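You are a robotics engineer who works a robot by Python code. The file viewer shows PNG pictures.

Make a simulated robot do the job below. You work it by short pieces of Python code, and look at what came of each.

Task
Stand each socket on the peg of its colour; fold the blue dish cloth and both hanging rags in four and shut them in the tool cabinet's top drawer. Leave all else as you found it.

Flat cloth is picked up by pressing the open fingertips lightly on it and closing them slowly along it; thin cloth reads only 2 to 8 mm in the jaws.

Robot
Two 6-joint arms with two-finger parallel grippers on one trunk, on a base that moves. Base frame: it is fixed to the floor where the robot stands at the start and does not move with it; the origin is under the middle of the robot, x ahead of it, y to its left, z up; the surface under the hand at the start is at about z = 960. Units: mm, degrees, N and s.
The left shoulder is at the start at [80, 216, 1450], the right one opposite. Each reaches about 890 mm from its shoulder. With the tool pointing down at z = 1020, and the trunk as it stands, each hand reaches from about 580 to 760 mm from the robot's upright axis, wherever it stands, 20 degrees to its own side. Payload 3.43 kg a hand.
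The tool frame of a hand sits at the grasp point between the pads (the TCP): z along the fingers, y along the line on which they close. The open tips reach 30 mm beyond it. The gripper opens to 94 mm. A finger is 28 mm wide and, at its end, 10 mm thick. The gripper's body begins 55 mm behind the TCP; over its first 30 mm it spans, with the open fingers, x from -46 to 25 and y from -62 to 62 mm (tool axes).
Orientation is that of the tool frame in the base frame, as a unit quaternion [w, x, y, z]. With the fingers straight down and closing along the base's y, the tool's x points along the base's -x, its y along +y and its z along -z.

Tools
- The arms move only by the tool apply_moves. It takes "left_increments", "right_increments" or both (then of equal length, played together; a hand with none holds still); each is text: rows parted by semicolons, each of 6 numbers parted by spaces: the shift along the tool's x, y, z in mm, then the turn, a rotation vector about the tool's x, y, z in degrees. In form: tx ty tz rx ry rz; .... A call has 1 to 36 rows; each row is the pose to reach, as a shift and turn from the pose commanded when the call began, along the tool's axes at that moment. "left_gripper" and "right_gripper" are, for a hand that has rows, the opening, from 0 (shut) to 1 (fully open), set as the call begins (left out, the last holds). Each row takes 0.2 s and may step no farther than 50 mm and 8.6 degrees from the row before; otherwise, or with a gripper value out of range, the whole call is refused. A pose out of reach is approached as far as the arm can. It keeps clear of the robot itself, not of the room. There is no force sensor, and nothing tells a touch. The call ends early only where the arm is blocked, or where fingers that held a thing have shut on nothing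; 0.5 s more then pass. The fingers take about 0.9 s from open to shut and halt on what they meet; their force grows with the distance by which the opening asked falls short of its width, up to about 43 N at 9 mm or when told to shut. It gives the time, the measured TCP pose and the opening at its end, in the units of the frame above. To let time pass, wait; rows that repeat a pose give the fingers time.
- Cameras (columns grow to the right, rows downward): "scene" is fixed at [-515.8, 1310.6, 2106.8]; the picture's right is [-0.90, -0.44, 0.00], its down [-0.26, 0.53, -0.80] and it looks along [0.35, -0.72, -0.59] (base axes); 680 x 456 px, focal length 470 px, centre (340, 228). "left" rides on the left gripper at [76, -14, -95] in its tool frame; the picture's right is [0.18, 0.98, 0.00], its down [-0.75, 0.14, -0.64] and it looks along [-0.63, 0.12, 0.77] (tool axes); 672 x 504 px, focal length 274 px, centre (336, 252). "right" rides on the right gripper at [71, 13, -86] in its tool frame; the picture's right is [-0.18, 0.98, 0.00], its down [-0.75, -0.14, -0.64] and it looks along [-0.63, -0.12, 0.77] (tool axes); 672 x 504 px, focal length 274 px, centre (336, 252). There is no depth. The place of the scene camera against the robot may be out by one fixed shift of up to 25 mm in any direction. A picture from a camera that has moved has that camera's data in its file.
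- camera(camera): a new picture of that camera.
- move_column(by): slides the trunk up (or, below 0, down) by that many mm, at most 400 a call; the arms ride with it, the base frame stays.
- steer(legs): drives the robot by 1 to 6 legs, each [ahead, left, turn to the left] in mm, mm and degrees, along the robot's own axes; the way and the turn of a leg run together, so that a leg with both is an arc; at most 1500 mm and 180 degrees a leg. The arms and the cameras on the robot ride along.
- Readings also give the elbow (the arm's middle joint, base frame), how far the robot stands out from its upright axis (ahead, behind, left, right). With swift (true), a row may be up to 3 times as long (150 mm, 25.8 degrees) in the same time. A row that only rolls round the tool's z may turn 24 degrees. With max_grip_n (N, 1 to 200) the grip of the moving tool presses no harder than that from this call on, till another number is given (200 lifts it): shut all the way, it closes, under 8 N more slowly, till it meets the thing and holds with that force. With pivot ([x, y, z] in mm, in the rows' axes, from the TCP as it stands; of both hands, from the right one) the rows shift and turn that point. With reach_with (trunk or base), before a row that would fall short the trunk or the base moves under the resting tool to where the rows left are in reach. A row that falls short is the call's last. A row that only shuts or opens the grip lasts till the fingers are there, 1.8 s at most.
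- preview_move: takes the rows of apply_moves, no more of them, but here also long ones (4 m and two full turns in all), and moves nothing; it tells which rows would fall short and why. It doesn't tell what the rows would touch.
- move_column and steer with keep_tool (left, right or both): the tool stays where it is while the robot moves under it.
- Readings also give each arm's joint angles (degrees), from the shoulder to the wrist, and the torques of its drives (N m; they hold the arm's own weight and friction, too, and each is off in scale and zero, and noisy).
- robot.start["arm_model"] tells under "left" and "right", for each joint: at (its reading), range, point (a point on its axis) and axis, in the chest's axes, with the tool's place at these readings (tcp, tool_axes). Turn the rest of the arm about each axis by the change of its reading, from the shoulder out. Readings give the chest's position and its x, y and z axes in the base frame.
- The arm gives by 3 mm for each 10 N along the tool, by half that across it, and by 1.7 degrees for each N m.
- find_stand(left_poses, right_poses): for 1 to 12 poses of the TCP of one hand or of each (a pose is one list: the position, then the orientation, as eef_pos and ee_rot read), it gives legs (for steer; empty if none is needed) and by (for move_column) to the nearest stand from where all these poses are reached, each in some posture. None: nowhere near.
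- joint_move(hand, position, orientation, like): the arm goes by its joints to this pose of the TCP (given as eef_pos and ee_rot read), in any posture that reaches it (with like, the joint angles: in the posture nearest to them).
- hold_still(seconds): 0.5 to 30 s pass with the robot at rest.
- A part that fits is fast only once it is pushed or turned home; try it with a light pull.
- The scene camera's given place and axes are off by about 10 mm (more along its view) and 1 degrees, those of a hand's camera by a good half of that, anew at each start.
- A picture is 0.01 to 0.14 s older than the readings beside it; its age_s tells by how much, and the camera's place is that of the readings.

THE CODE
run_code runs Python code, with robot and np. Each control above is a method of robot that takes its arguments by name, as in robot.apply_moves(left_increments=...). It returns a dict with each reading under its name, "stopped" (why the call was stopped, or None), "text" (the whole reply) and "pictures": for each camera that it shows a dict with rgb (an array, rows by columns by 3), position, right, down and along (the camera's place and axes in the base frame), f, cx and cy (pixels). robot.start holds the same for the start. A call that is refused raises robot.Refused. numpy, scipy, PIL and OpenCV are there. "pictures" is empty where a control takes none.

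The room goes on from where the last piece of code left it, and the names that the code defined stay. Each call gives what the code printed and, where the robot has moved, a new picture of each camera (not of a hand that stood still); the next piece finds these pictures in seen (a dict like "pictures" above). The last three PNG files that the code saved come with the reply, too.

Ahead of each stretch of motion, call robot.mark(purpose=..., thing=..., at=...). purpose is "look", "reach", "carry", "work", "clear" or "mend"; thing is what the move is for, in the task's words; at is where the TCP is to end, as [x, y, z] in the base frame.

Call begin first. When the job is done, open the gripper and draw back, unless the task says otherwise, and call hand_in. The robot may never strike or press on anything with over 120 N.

Request:
begin()

```text
The code runs in /workdir/runs/start0.
t: 0.0
left_eef_pos: [428.7, 461.7, 1000.1]
left_ee_rot: [0.001, -0.002, 1.0, 0.001]
left_opening: 94.1
left_joint angles: [35.2, 13.7, 0.0, 101.0, -0.1, -114.5, -35.0]
left_joint torques: [1.02, 8.61, -0.67, 5.3, -0.28, -0.06, -0.01]
left_elbow: [180.0, 286.0, 1106.0]
right_eef_pos: [633.9, 25.8, 1136.0]
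right_ee_rot: [0.001, 0.0, 1.0, 0.0]
right_opening: 94.1
right_joint angles: [-23.5, 49.5, 0.0, 65.2, 0.0, -114.6, 23.6]
right_joint torques: [-1.95, 18.91, -0.04, 6.95, 0.06, 0.2, -0.08]
right_elbow: [355.0, -96.0, 1242.0]
trunk travel left (down, up): [-781.0, 59.0]
robot x, y, heading: [2.6, 2.7, 0.1]
stands out: [680.0, 330.0, 520.0, 310.0]
chest position: [0.4, 0.2, 1449.5]
chest axes: [[1.0, 0.0, -0.0003], [0.0, 1.0, -0.0001], [0.0003, 0.0001, 1.0]]
at 0 s; pictures: scene, right, left
```

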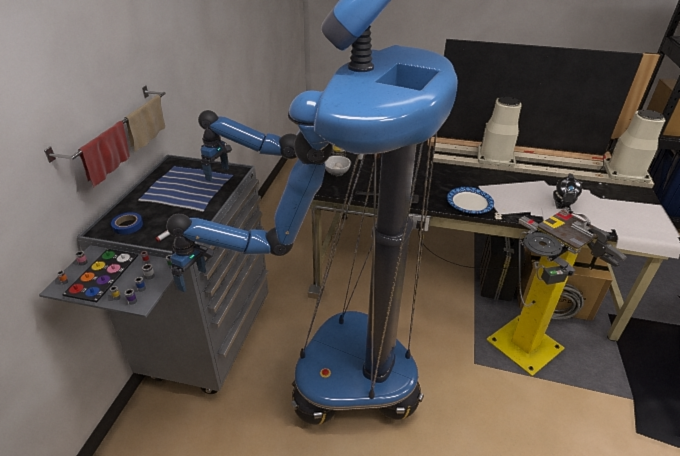

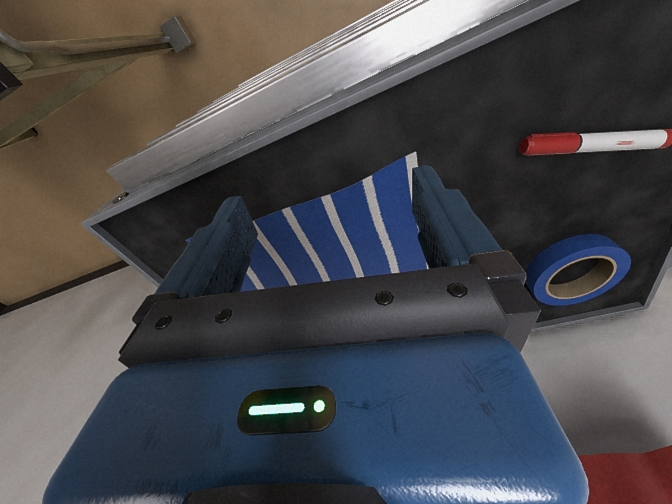

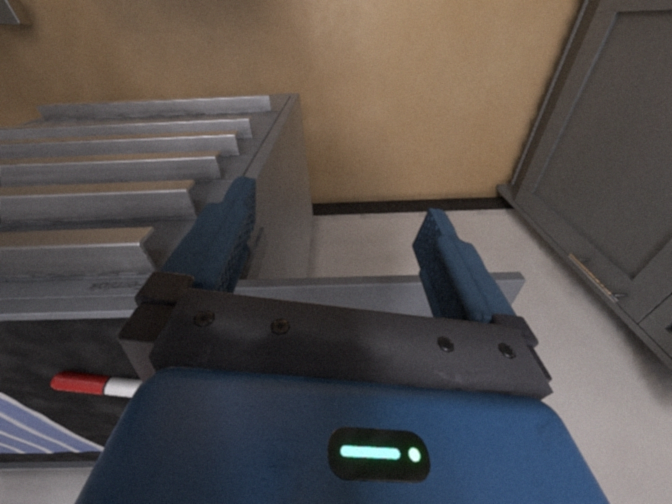

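```python
import numpy as np, json
from PIL import Image
s=robot.start
for k,v in s.items():
    if k=='pictures':
        for c,p in v.items():
            print(c,{kk:(vv if kk!='rgb' else vv.shape) for kk,vv in p.items()})
    else: print(k,v)
im=Image.fromarray(s['pictures']['scene']['rgb'])
im.crop((20,200,220,340)).resize((1400,980),Image.BICUBIC).save('a.png')
im.crop((20,60,290,280)).resize((1350,1100),Image.BICUBIC).save('b.png')
print([m for m in dir(robot) if not m.startswith('_')])
```

```text
stopped None
text t: 0.0
left_eef_pos: [428.7, 461.7, 1000.1]
left_ee_rot: [0.001, -0.002, 1.0, 0.001]
left_opening: 94.1
left_joint angles: [35.2, 13.7, 0.0, 101.0, -0.1, -114.5, -35.0]
left_joint torques: [1.02, 8.61, -0.67, 5.3, -0.28, -0.06, -0.01]
left_elbow: [180.0, 286.0, 1106.0]
right_eef_pos: [633.9, 25.8, 1136.0]
right_ee_rot: [0.001, 0.0, 1.0, 0.0]
right_opening: 94.1
right_joint angles: [-23.5, 49.5, 0.0, 65.2, 0.0, -114.6, 23.6]
right_joint torques: [-1.95, 18.91, -0.04, 6.95, 0.06, 0.2, -0.08]
right_elbow: [355.0, -96.0, 1242.0]
trunk travel left (down, up): [-781.0, 59.0]
robot x, y, heading: [2.6, 2.7, 0.1]
stands out: [680.0, 330.0, 520.0, 310.0]
chest position: [0.4, 0.2, 1449.5]
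chest axes: [[1.0, 0.0, -0.0003], [0.0, 1.0, -0.0001], [0.0003, 0.0001, 1.0]]
t 0.0
left_eef_pos [428.7, 461.7, 1000.1]
left_ee_rot [0.001, -0.002, 1.0, 0.001]
left_opening 94.1
left_joint angles [35.2, 13.7, 0.0, 101.0, -0.1, -114.5, -35.0]
left_joint torques [1.02, 8.61, -0.67, 5.3, -0.28, -0.06, -0.01]
left_elbow [180.0, 286.0, 1106.0]
right_eef_pos [633.9, 25.8, 1136.0]
right_ee_rot [0.001, 0.0, 1.0, 0.0]
right_opening 94.1
right_joint angles [-23.5, 49.5, 0.0, 65.2, 0.0, -114.6, 23.6]
right_joint torques [-1.95, 18.91, -0.04, 6.95, 0.06, 0.2, -0.08]
right_elbow [355.0, -96.0, 1242.0]
trunk travel left (down, up) [-781.0, 59.0]
robot x, y, heading [2.6, 2.7, 0.1]
stands out [680.0, 330.0, 520.0, 310.0]
chest position [0.4, 0.2, 1449.5]
chest axes [[1.0, 0.0, -0.0003], [0.0, 1.0, -0.0001], [0.0003, 0.0001, 1.0]]
scene {'position': array([-515.8, 1310.6, 2106.8]), 'right': array([-0.8988, -0.4384,  0.    ]), 'down': array([-0.2603,  0.5336, -0.8046]), 'along': array([ 0.3528, -0.7232, -0.5938]), 'f': 470.2, 'cx': 340.0, 'cy': 228.0, 'age_s': 0.051, 'rgb': (456, 680, 3)}
right {'position': array([ 563.6,   38.9, 1222.7]), 'right': array([0.1855, 0.9827, 0.0016]), 'down': array([ 0.7519, -0.143 ,  0.6435]), 'along': array([ 0.6326, -0.1181, -0.7654]), 'f': 274.2, 'cx': 336.0, 'cy': 252.0, 'age_s': 0.052, 'rgb': (504, 672, 3)}
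left {'position': array([ 352.5,  446.9, 1096.3]), 'right': array([-0.1864,  0.9825,  0.0024]), 'down': array([0.7515, 0.141 , 0.6444]), 'along': array([ 0.6328,  0.122 , -0.7646]), 'f': 274.2, 'cx': 336.0, 'cy': 252.0, 'age_s': 0.024, 'rgb': (504, 672, 3)}
arm_model {'left': {'at': [35.19, 13.72, 0.0, 100.96, -0.06, -114.51, -35.03], 'range': [[-107.0, 107.0], [-66.0, 124.0], [0.0, 0.0], [2.0, 147.0], [-164.0, 164.0], [-115.0, 115.0], [-172.0, 172.0]], 'point': [[79.6, 215.5, 102.1], [79.6, 215.5, 0.3], [100.7, 230.3, -105.4], [179.4, 285.8, -343.0], [267.5, 347.9, -334.2], [427.8, 461.0, -243.9], [427.9, 461.2, -313.9]], 'axis': [[-0.0003, -0.0001, 1.0], [0.5763, -0.8172, 0.0001], [0.0, 0.0, 0.0], [0.5763, -0.8172, 0.0001], [-0.7424, -0.5236, -0.418], [0.5767, -0.817, -0.0009], [-0.0022, -0.0027, 1.0]], 'slides': [False, False, False, False, False, False, False], 'tcp': [428.2, 461.5, -448.9], 'tool_axes': [[-1.0, -0.0032, -0.0022], [-0.0032, 1.0, 0.0027], [0.0022, 0.0027, -1.0]]}, 'right': {'at': [-23.55, 49.49, 0.0, 65.19, 0.0, -114.59, 23.58], 'range': [[-107.0, 107.0], [-66.0, 124.0], [0.0, 0.0], [2.0, 147.0], [-164.0, 164.0], [-115.0, 115.0], [-172.0, 172.0]], 'point': [[79.6, -215.8, 102.1], [79.6, -215.8, 0.2], [155.4, -182.8, -70.4], [354.3, -96.1, -207.0], [453.1, -53.0, -198.2], [633.0, 25.4, -108.0], [633.1, 25.4, -178.0]], 'axis': [[0.0003, 0.0001, -1.0], [0.3995, -0.9167, 0.0], [0.0, 0.0, 0.0], [0.3995, -0.9167, 0.0], [0.8329, 0.363, 0.4177], [0.3995, -0.9167, 0.0], [0.0017, 0.0007, -1.0]], 'slides': [False, False, False, False, False, False, False], 'tcp': [633.3, 25.5, -313.0], 'tool_axes': [[-1.0, 0.0007, -0.0017], [0.0007, 1.0, 0.0007], [0.0017, 0.0007, -1.0]]}}
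['Refused', 'start']
at 0 s; pictures: a.png, b.png
```

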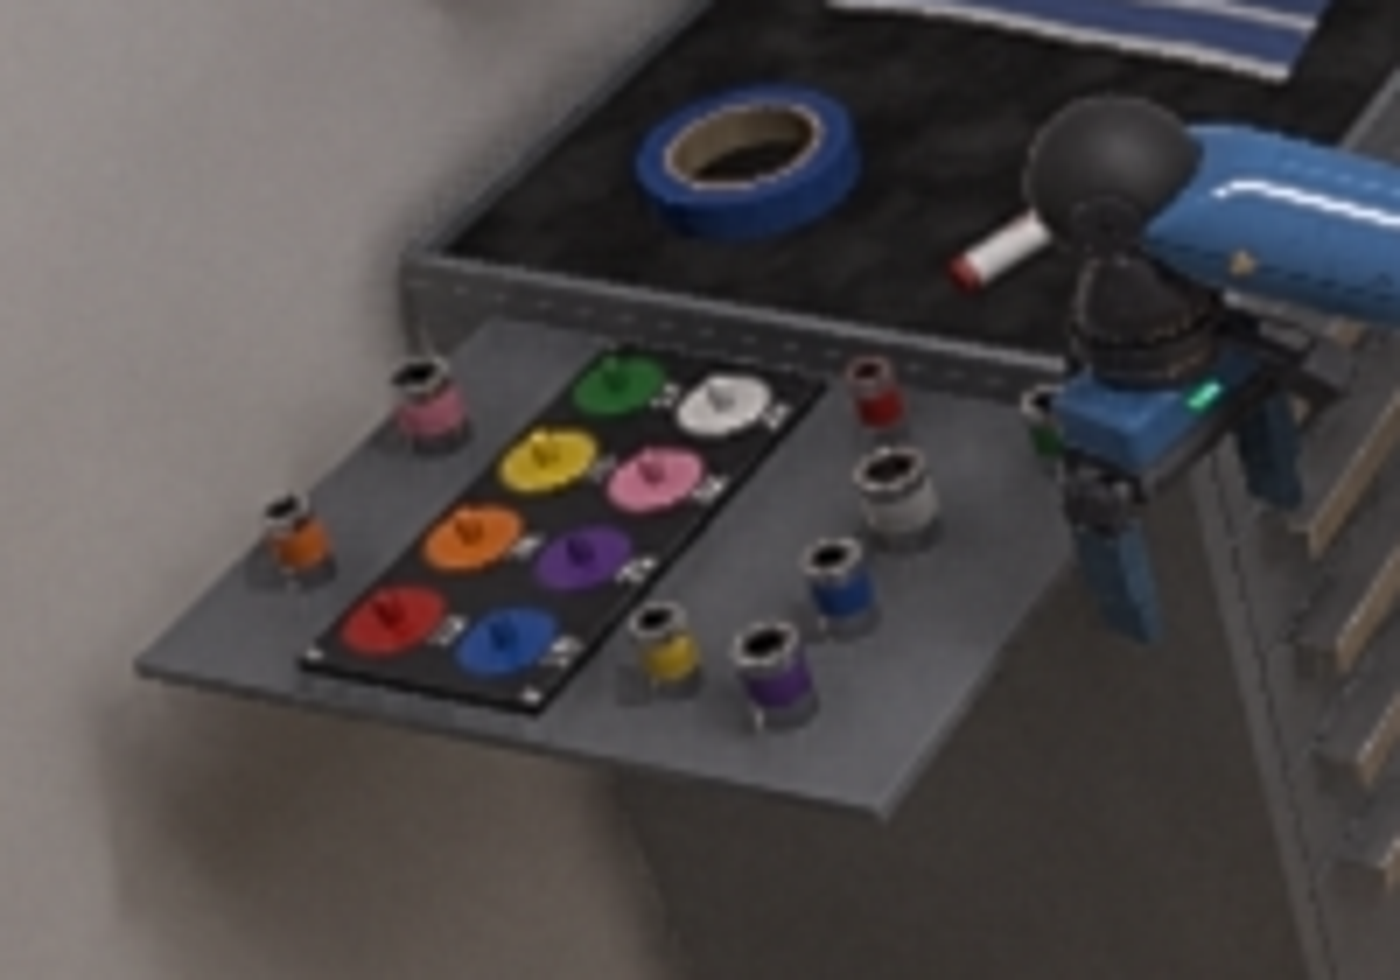

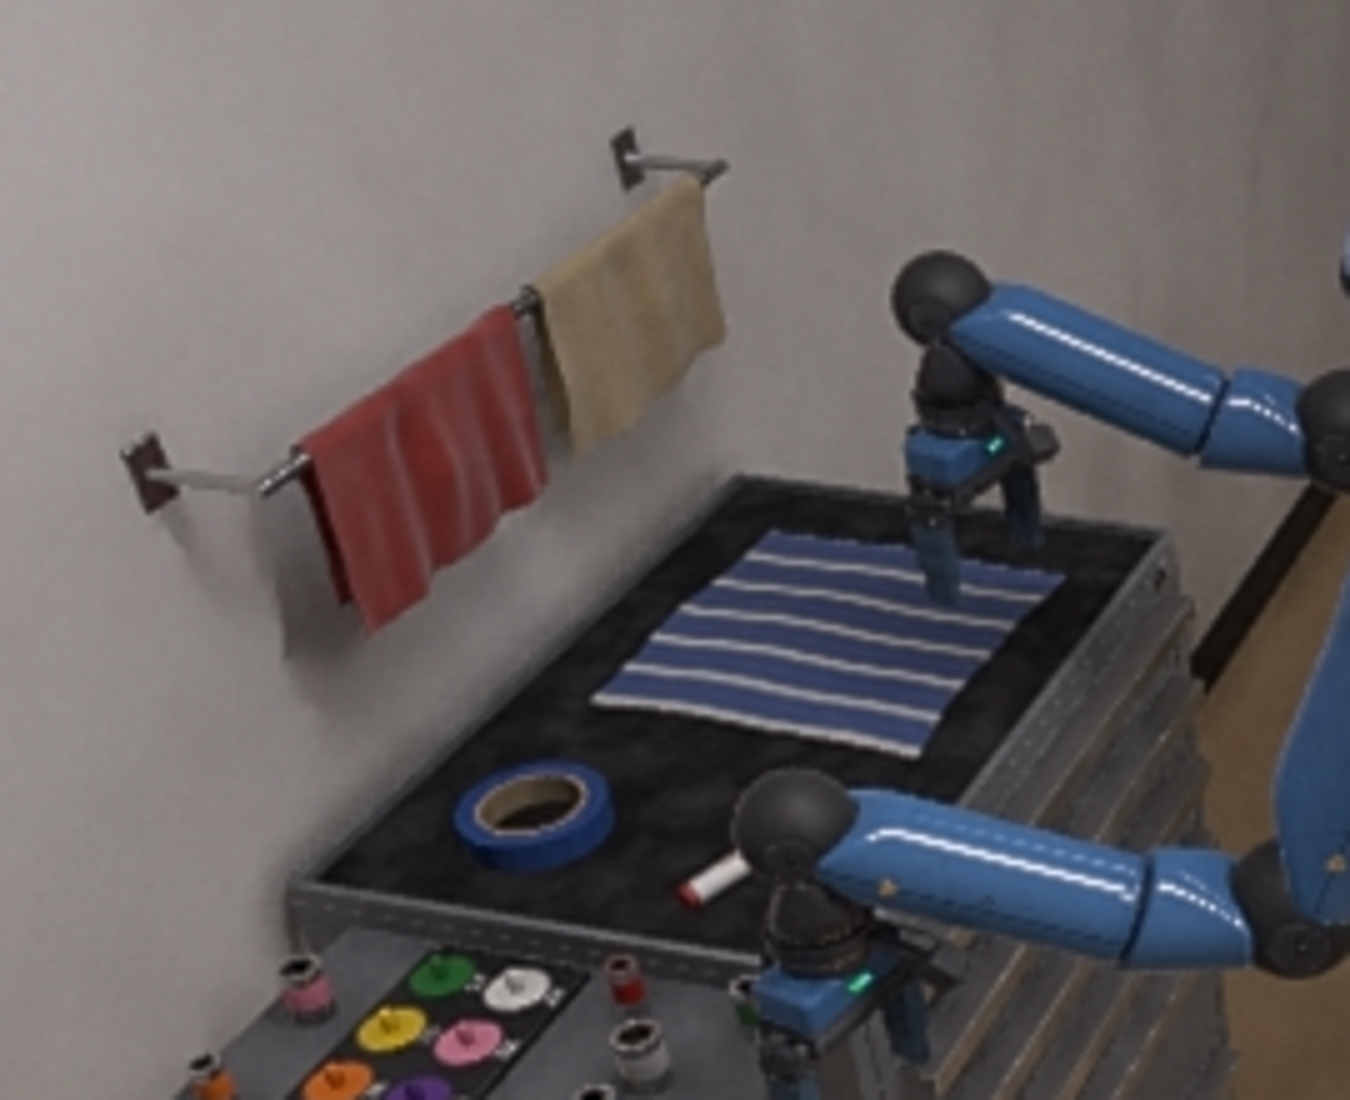

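```python
import cv2
from scipy.spatial.transform import Rotation as Rot, Slerp
from scipy.optimize import least_squares
np.set_printoptions(precision=1,suppress=True,linewidth=160)
def ray(c,u,v):
    d=np.array(c['along'])+np.array(c['right'])*(u-c['cx'])/c['f']+np.array(c['down'])*(v-c['cy'])/c['f']
    return d/np.linalg.norm(d)
def onz(c,u,v,z):
    d=ray(c,u,v);p=np.array(c['position']);return p+d*(z-p[2])/d[2]
def onx(c,u,v,x):
    d=ray(c,u,v);p=np.array(c['position']);return p+d*(x-p[0])/d[0]
def ony(c,u,v,y):
    d=ray(c,u,v);p=np.array(c['position']);return p+d*(y-p[1])/d[1]
def proj(c,P):
    q=np.array(P,float)-np.array(c['position'])
    z=q@np.array(c['along'])
    return np.stack([c['cx']+c['f']*(q@np.array(c['right']))/z,c['cy']+c['f']*(q@np.array(c['down']))/z],-1)
def tri(obs):
    A=np.zeros((3,3));b=np.zeros(3)
    for c,u,v in obs:
        d=ray(c,u,v);M=np.eye(3)-np.outer(d,d);A+=M;b+=M@np.array(c['position'])
    P=np.linalg.solve(A,b)
    return P,[np.round(proj(c,P)-[u,v],1) for c,u,v in obs]
def crop(c,box,k,name,grid=True,gam=1.0):
    rgb=c['rgb'] if isinstance(c,dict) else c
    x0,y0,x1,y1=box
    a=np.array(Image.fromarray(rgb).crop(box).resize(((x1-x0)*k,(y1-y0)*k),Image.BICUBIC))
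    if gam!=1.0: a=(255*(a/255.)**gam).astype(np.uint8)
    a=np.ascontiguousarray(a)
    if grid:
        st=10 if k>=6 else (20 if k>=3 else 50)
        for x in range((x0//st+1)*st,x1,st):
            X=int((x-x0+0.5)*k);cv2.line(a,(X,0),(X,10),(0,255,255),1);cv2.putText(a,str(x),(X-12,22),0,0.4,(0,255,255),1)
            for y in range((y0//st+1)*st,y1,st):
                cv2.circle(a,(X,int((y-y0+0.5)*k)),1,(0,255,255),-1)
        for y in range((y0//st+1)*st,y1,st):
            Y=int((y-y0+0.5)*k);cv2.line(a,(0,Y),(10,Y),(0,255,255),1);cv2.putText(a,str(y),(12,Y+4),0,0.4,(0,255,255),1)
    Image.fromarray(a).save(name)
S0=s['pictures']['scene'];R0=s['pictures']['right'];L0=s['pictures']['left']
for nm,P in [('Ltip+',[428.7,461.7+52,970]),('Ltip-',[428.7,461.7-52,970]),('Rtip+',[633.9,25.8+52,1106]),('Rtip-',[633.9,25.8-52,1106])]:
    print(nm,proj(S0,P))
for nm,uv in dict(cabFL=(172,252),cabBL=(78,237),cabBR=(167,155),cabFR=(253,167),c1=(138,200),c2=(174,166),c3=(233,175),c4=(204,211),tape=(127,220)).items():
    print(nm,onz(S0,*uv,960))
for nm,uv in dict(c4=(415,152),c3=(186,240),cabFR=(83,222),cabBL=(644,308),pencap=(520,146),tape=(580,272)).items():
    print('R',nm,onz(R0,*uv,960))
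print('L pen',onz(L0,53,382,965), tri([(L0,53,382),(R0,520,146)]))
crop(R0,(0,0,672,504),2,'a.png',gam=0.7);crop(L0,(0,0,672,504),2,'b.png',gam=0.7);crop(S0,(130,110,300,410),4,'c.png',gam=0.7)
```

```text
Ltip+ [191.8 300.3]
Ltip- [211.4 281.3]
Rtip+ [217.5 190.3]
Rtip- [233.1 178.4]
cabFL [677.6 336.4 960. ]
cabBL [1081.7  428.3  960. ]
cabBR [1254.7 -266.3  960. ]
cabFR [ 779.7 -356.1  960. ]
c1 [1069.1  120.2  960. ]
c2 [1140.6 -191.5  960. ]
c3 [ 821.5 -247.6  960. ]
c4 [747.7  60.3 960. ]
tape [995.3 255.6 960. ]
R c4 [671.8  96.  960. ]
R c3 [ 728.3 -175.8  960. ]
R cabFR [ 682.6 -277.7  960. ]
R cabBL [976.9 436.4 960. ]
R pencap [684.5 193.6 960. ]
R tape [875.9 312.2 960. ]
L pen [688.6 212.2 965. ] (array([692.6, 202.1, 957.1]), [array([-3. , -6.6]), array([5.8, 5.6])])
at 0 s; pictures: a.png, b.png, c.png
```

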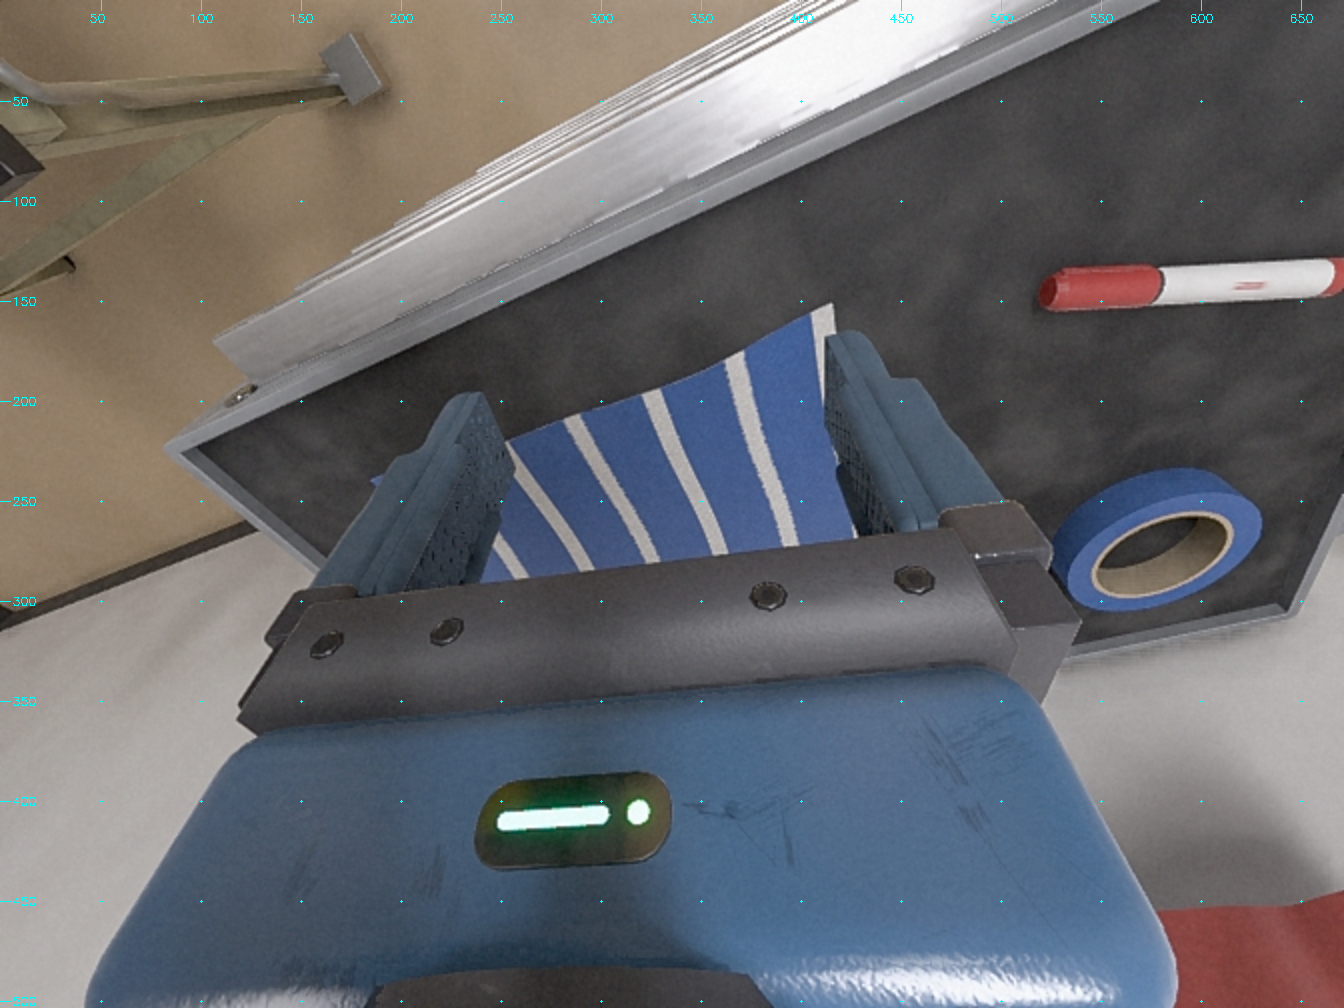

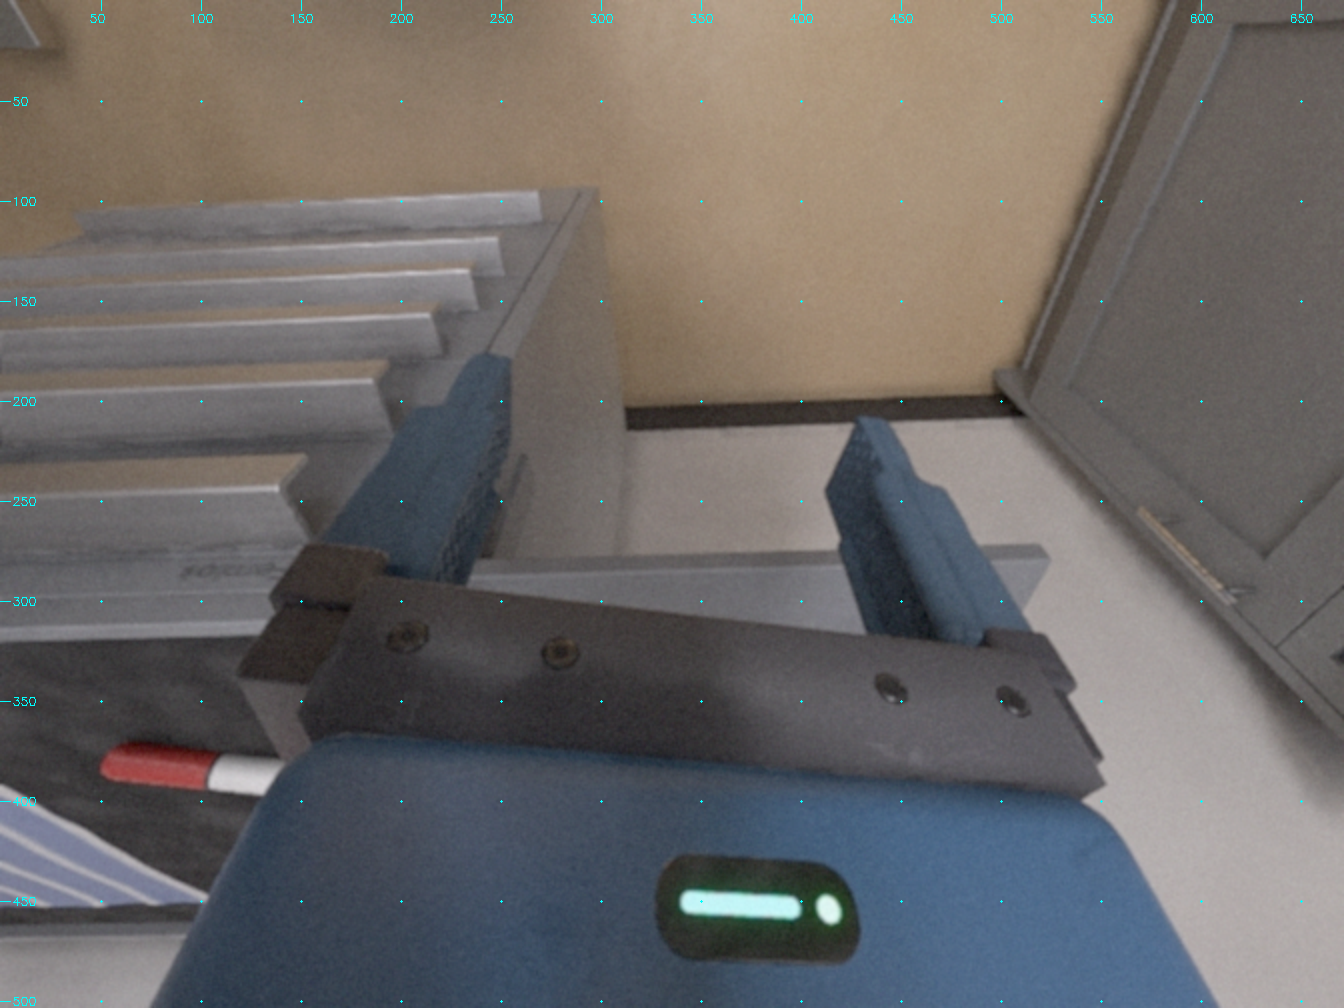

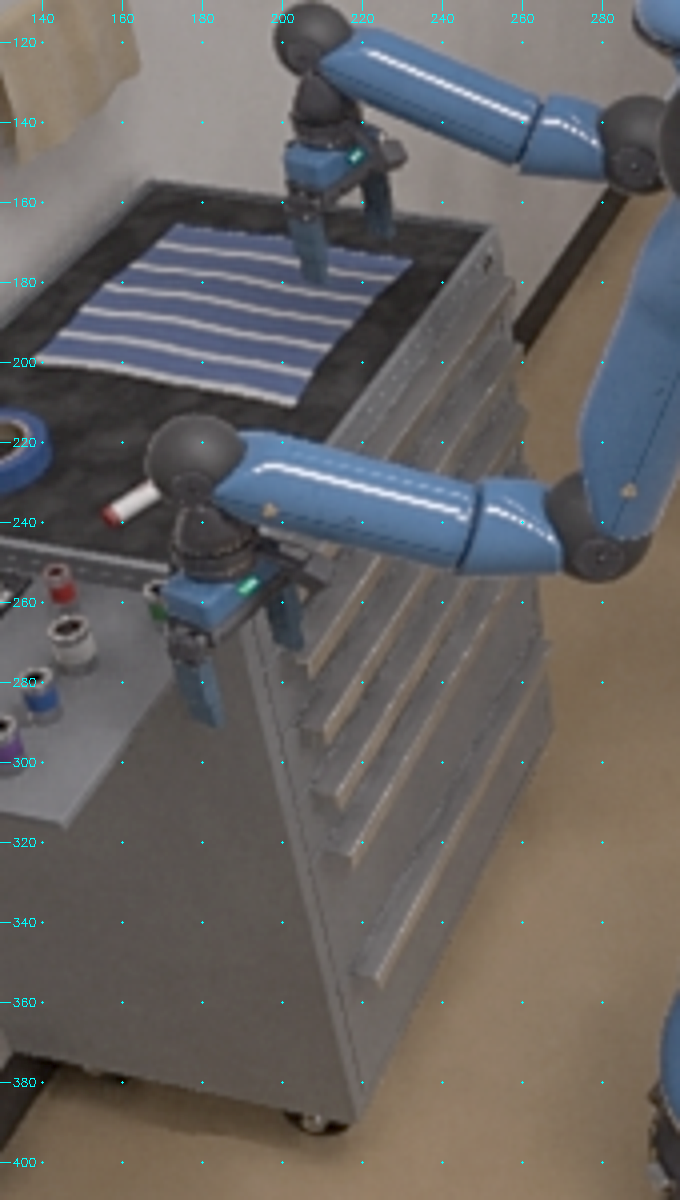

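```python
crop(S0,(160,205,230,300),12,'a.png',gam=0.6);crop(S0,(190,105,250,190),12,'b.png',gam=0.6)
crop(S0,(270,280,440,440),6,'c.png',gam=0.7)
def adj(c,x):
    Rm=Rot.from_rotvec(np.radians(x[3:6])).as_matrix()
    d=dict(c);d['position']=np.array(c['position'])+x[:3]
    for k in('right','down','along'): d[k]=Rm@np.array(c[k])
    return d
pts=[([428.7,461.7+52,970],(183,290)),([428.7,461.7-52,970],(202,272)),([633.9,25.8+52,1106],(208.5,180)),([633.9,25.8-52,1106],(225,168.5)),
     ([428.3,461.2,1205.6],(178.5,225.5)),([633.4,25.6,1341.5],(207.5,119.5))]
def res(x):
    c=adj(S0,x);r=[proj(c,P)-uv for P,uv in pts]
    return np.r_[np.ravel(r)/1.0,x[:3]/18,x[3:]/0.8]
o=least_squares(res,np.zeros(6));print(o.x,o.fun)
sx=o.x;SC=adj(S0,sx)
for nm,uv in dict(cabFL=(172,252),cabBL=(78,237),cabBR=(167,155),cabFR=(253,167),c1=(138,200),c2=(174,166),c3=(233,175),c4=(204,211),tape=(127,220)).items():
    print(nm,onz(SC,*uv,960))
print(tri([(SC,204,211),(R0,415,152)]),tri([(SC,233,175),(R0,186,240)]),tri([(SC,253,166),(R0,83,222)]),tri([(SC,77,237),(R0,646,308)]))
```

```text
[-10.5  -5.6 -16.5   0.5   0.7  -0.4] [-0.7  0.4  0.3 -0.6  0.3  0.1 -0.4 -0.2  0.5  0.1  0.   0.4 -0.6 -0.3 -0.9  0.7  0.9 -0.5]
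cabFL [606.2 366.  960. ]
cabBL [992. 455. 960.]
cabBR [1141.6 -204.   960. ]
cabFR [ 692.1 -293.3  960. ]
c1 [974.2 161.1 960. ]
c2 [1035.8 -134.1  960. ]
c3 [ 733.5 -190.   960. ]
c4 [668.6 102.3 960. ]
tape [906.9 289.8 960. ]
(array([673.8,  97. , 955. ]), [array([-0.,  0.]), array([ 0., -0.])]) (array([ 715. , -163.3,  978.2]), [array([-0.7,  0.2]), array([-2.9, -1. ])]) (array([ 675.1, -265.9,  977.6]), [array([-0.7,  1.2]), array([-7.3,  1.8])]) (array([996.4, 454.9, 953.5]), [array([0.8, 1. ]), array([1., 3.])])
at 0 s; pictures: a.png, b.png, c.png
```

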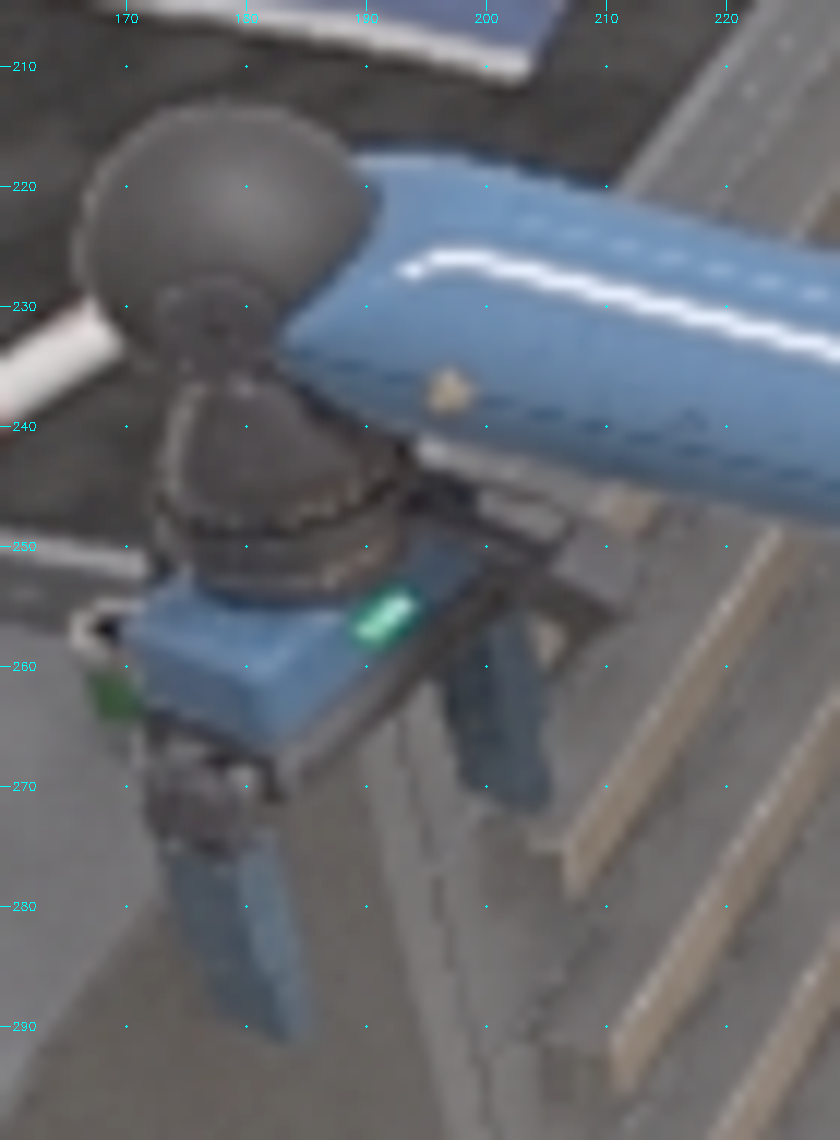

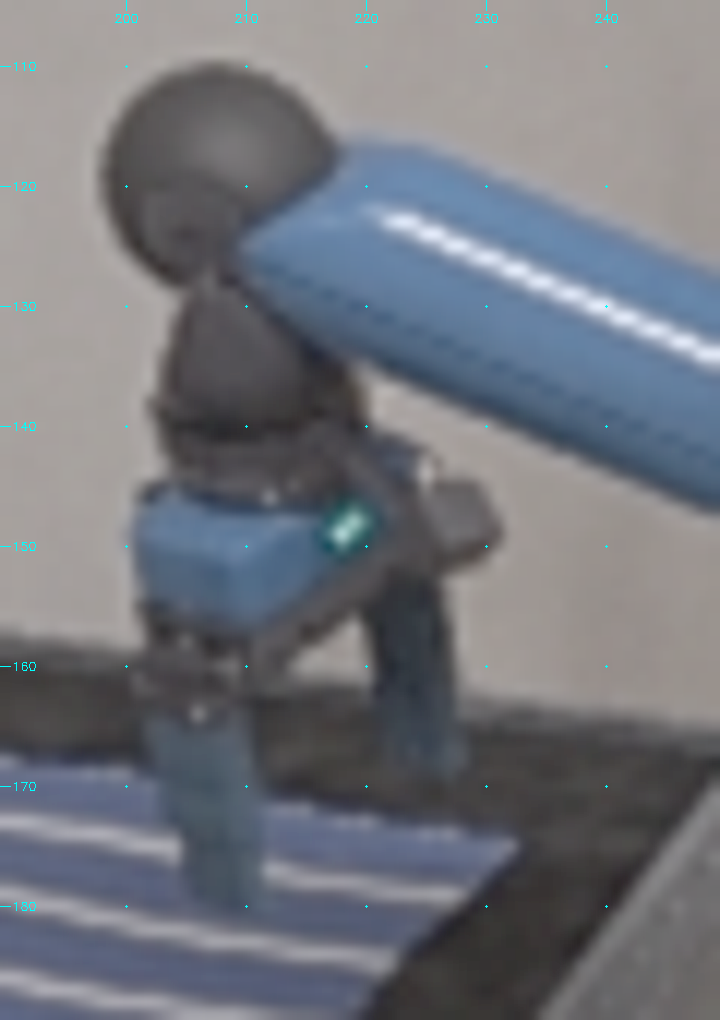

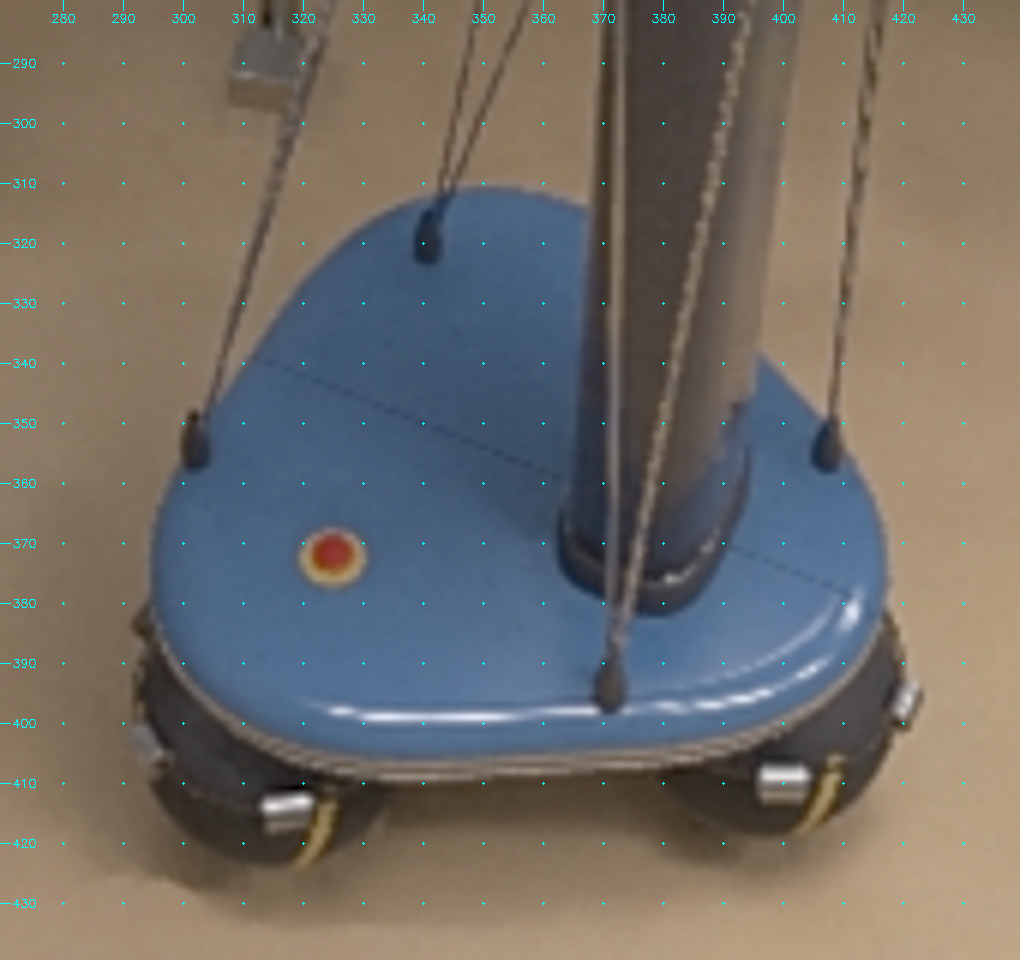

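```python
print('shelfFL',tri([(SC,146,315),(L0,523,280)]))
def A(u,v): return (20+(u+0.5)/7-0.5,200+(v+0.5)/7-0.5)
for z in(930,):
  for nm,uv in dict(sFL=(885,810),sBL=(135,660),sBR=(490,320)).items(): print(nm,onz(SC,*A(*uv),z))
  pegpx=dict(green=(620,386),white=(724,404),yellow=(549,460),pink=(656,479),orange=(474,537),purple=(585,558),red=(394,619),blue=(508,641))
  for nm,uv in pegpx.items(): print('peg',nm,onz(SC,*A(*uv),z+5))
  sockpx=dict(pink=(418,375),orange=(287,510),red=(870,372),white=(891,466),blue=(833,556),purple=(767,641),yellow=(657,619),green=(1047,404))
  for nm,uv in sockpx.items(): print('sock',nm,onz(SC,*A(*uv),z+38))
print(proj(L0,[600,370,960]))
for uv in[(0,316),(130,314)]: print(onz(L0,*uv,965))
for uv in[(83,222),(560,3)]: print(onz(R0,*uv,965))
crop(L0,(400,160,560,330),6,'a.png',gam=0.7)
```

```text
shelfFL (array([485.8, 631. , 937.5]), [array([0.1, 0.1]), array([-0. ,  0.6])])
sFL [492.3 627.3 930. ]
sBL [891.8 713.3 930. ]
sBR [949.4 449.4 930. ]
peg green [835.3 462.7 935. ]
peg white [774.1 449.2 935. ]
peg yellow [821.9 522.4 935. ]
peg pink [760.4 508.8 935. ]
peg orange [809.2 581.4 935. ]
peg purple [746.5 568.  935. ]
peg red [796.4 640.9 935. ]
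peg blue [733.7 627.3 935. ]
sock pink [897.9 526.5 968. ]
sock orange [870.3 628.7 968. ]
sock red [688.  421.1 968. ]
sock white [624.7 472.3 968. ]
sock blue [602.3 534.8 968. ]
sock purple [587.2 592.8 968. ]
sock yellow [645.6 604.8 968. ]
sock green [587.  400.4 968. ]
[202.9 347.2]
[573.  223.7 965. ]
[551.9 323.3 965. ]
[ 680.3 -271.7  965. ]
[583.  194.6 965. ]
at 0 s; pictures: a.png
```

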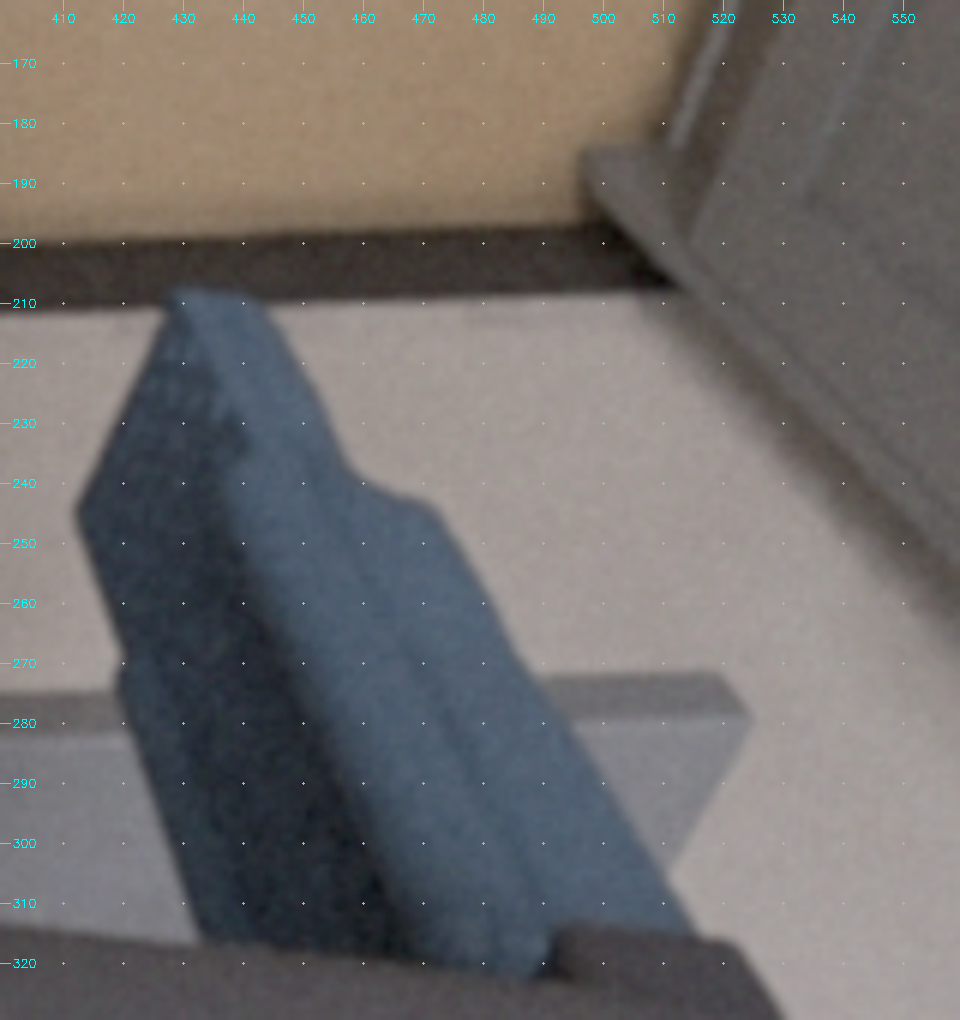

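```python
TH=np.radians(12.0)
U=np.array([np.cos(TH),np.sin(TH),0]);V=np.array([-np.sin(TH),np.cos(TH),0]);Z=np.array([0,0,1.])
def W(u,v,z): return u*U+v*V+z*Z
def C(P): P=np.array(P,float);return np.stack([P@U,P@V,P@Z],-1)
def onu(c,a,b,u):
    d=ray(c,a,b);p=np.array(c['position']);return p+d*(u-p@U)/(d@U)
def onv(c,a,b,v):
    d=ray(c,a,b);p=np.array(c['position']);return p+d*(v-p@V)/(d@V)
def q2R(q): return Rot.from_quat([q[1],q[2],q[3],q[0]]).as_matrix()
def R2q(Rm): q=Rot.from_matrix(Rm).as_quat();return [float(q[3]),float(q[0]),float(q[1]),float(q[2])]
def ori(yaw=0,tilt=0,roll=0):
    # yaw rel. to cabinet; tilt>0: fingers lean ahead; roll>0 fingers lean to left
    B=np.diag([-1.,1,-1])
    return (Rot.from_euler('z',np.degrees(TH)+yaw,degrees=True)*Rot.from_euler('y',-tilt,degrees=True)*Rot.from_euler('x',roll,degrees=True)).as_matrix()@B
print('wall base',[C(onz(SC,*uv,0)) for uv in[(140,381),(95,452)]],[C(onz(L0,*uv,0)) for uv in[(320,204),(490,198)]])
def Bc(u,v): return (20+(u+0.5)/5-0.5,60+(v+0.5)/5-0.5)
for uw in (1080,1100):
    a=C(onu(SC,*Bc(148,472),uw));b=C(onu(SC,*Bc(625,157),uw));print('plates',a,b)
    e1=C(onz(SC,*Bc(262,488),a[2]));e2=C(onz(SC,*Bc(725,165),b[2]));print('rail ends',e1,e2)
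    ub=(e1[0]+e2[0])/2
    for nm,uv in dict(rTL=(300,442),rTR=(508,303),rBL=(368,632),rBR=(550,485),tTL=(535,285),tTR=(693,174),tBL=(578,457),tBR=(727,338)).items(): print(nm,C(onu(SC,*Bc(*uv),ub-8)))
    print('rback',C(onu(SC,*Bc(343,605),ub+8)))
# finger tips in hand cams
for nm,c,h in(('L',L0,'left'),('R',R0,'right')):
    p=np.array(s[h+'_eef_pos']);Rm=q2R(s[h+'_ee_rot'])
    print(nm,Rm.T@(c['position']-p),[np.round(Rm.T@c[k],3).tolist() for k in('right','down','along')])
    for t in([14,47,30],[-14,47,30],[14,-47,30],[-14,-47,30],[14,57,30],[14,-57,30]): print(t,proj(c,p+Rm@t))
crop(L0,(180,160,300,300),7,'a.png',gam=0.7);crop(R0,(170,150,480,300),4,'b.png',gam=0.7)
crop(S0,(35,75,175,200),9,'c.png',gam=0.8)
```

```text
wall base [array([1079.7,  217.6,    0. ]), array([1067.4,  595.6,    0. ])] [array([1073.9,  279.7,    0. ]), array([1061. , 1044.8,    0. ])]
plates [1080.   202.4 1297.8] [1080.  -396.  1301.7]
rail ends [ 988.2  202.7 1297.8] [ 984.2 -401.3 1301.7]
rTL [ 978.2  167.2 1316.4]
rTR [ 978.2  -74.8 1314.1]
rBL [ 978.2  168.3 1161.6]
rBR [ 978.2  -61.8 1161.9]
tTL [ 978.2 -110.3 1313.7]
tTR [ 978.2 -344.  1315.7]
tBL [ 978.2 -103.3 1166. ]
tBR [ 978.2 -337.6 1165.5]
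rback [ 994.2  165.7 1180.8]
plates [1100.   184.6 1285.8] [1100.  -422.9 1289.8]
rail ends [1006.8  184.9 1285.8] [1002.8 -428.3 1289.8]
rTL [ 996.8  148.6 1304.6]
rTR [ 996.8  -97.  1302.3]
rBL [ 996.8  149.8 1147.5]
rBR [ 996.8  -83.8 1147.8]
tTL [ 996.8 -133.1 1301.9]
tTR [ 996.8 -370.3 1303.9]
tBL [ 996.8 -126.  1151.9]
tBR [ 996.8 -363.8 1151.4]
rback [1012.8  147.4 1167.2]
L [ 76.1 -14.3 -96.4] [[0.182, 0.983, -0.001], [-0.753, 0.139, -0.643], [-0.632, 0.118, 0.766]]
[14, 47, 30] [429.5 202.4]
[-14, 47, 30] [410.5 243.8]
[14, -47, 30] [245.6 171.1]
[-14, -47, 30] [246.9 219.2]
[14, 57, 30] [447.4 205.4]
[14, -57, 30] [224.2 167.4]
R [ 70.1  13.1 -86.8] [[-0.186, 0.983, -0.001], [-0.753, -0.143, -0.642], [-0.631, -0.118, 0.767]]
[14, 47, 30] [434.8 166.8]
[-14, 47, 30] [432.5 219.4]
[14, -47, 30] [234.7 201.9]
[-14, -47, 30] [256.2 246.4]
[14, 57, 30] [458.2 162.7]
[14, -57, 30] [215.4 205.3]
at 0 s; pictures: a.png, b.png, c.png
```

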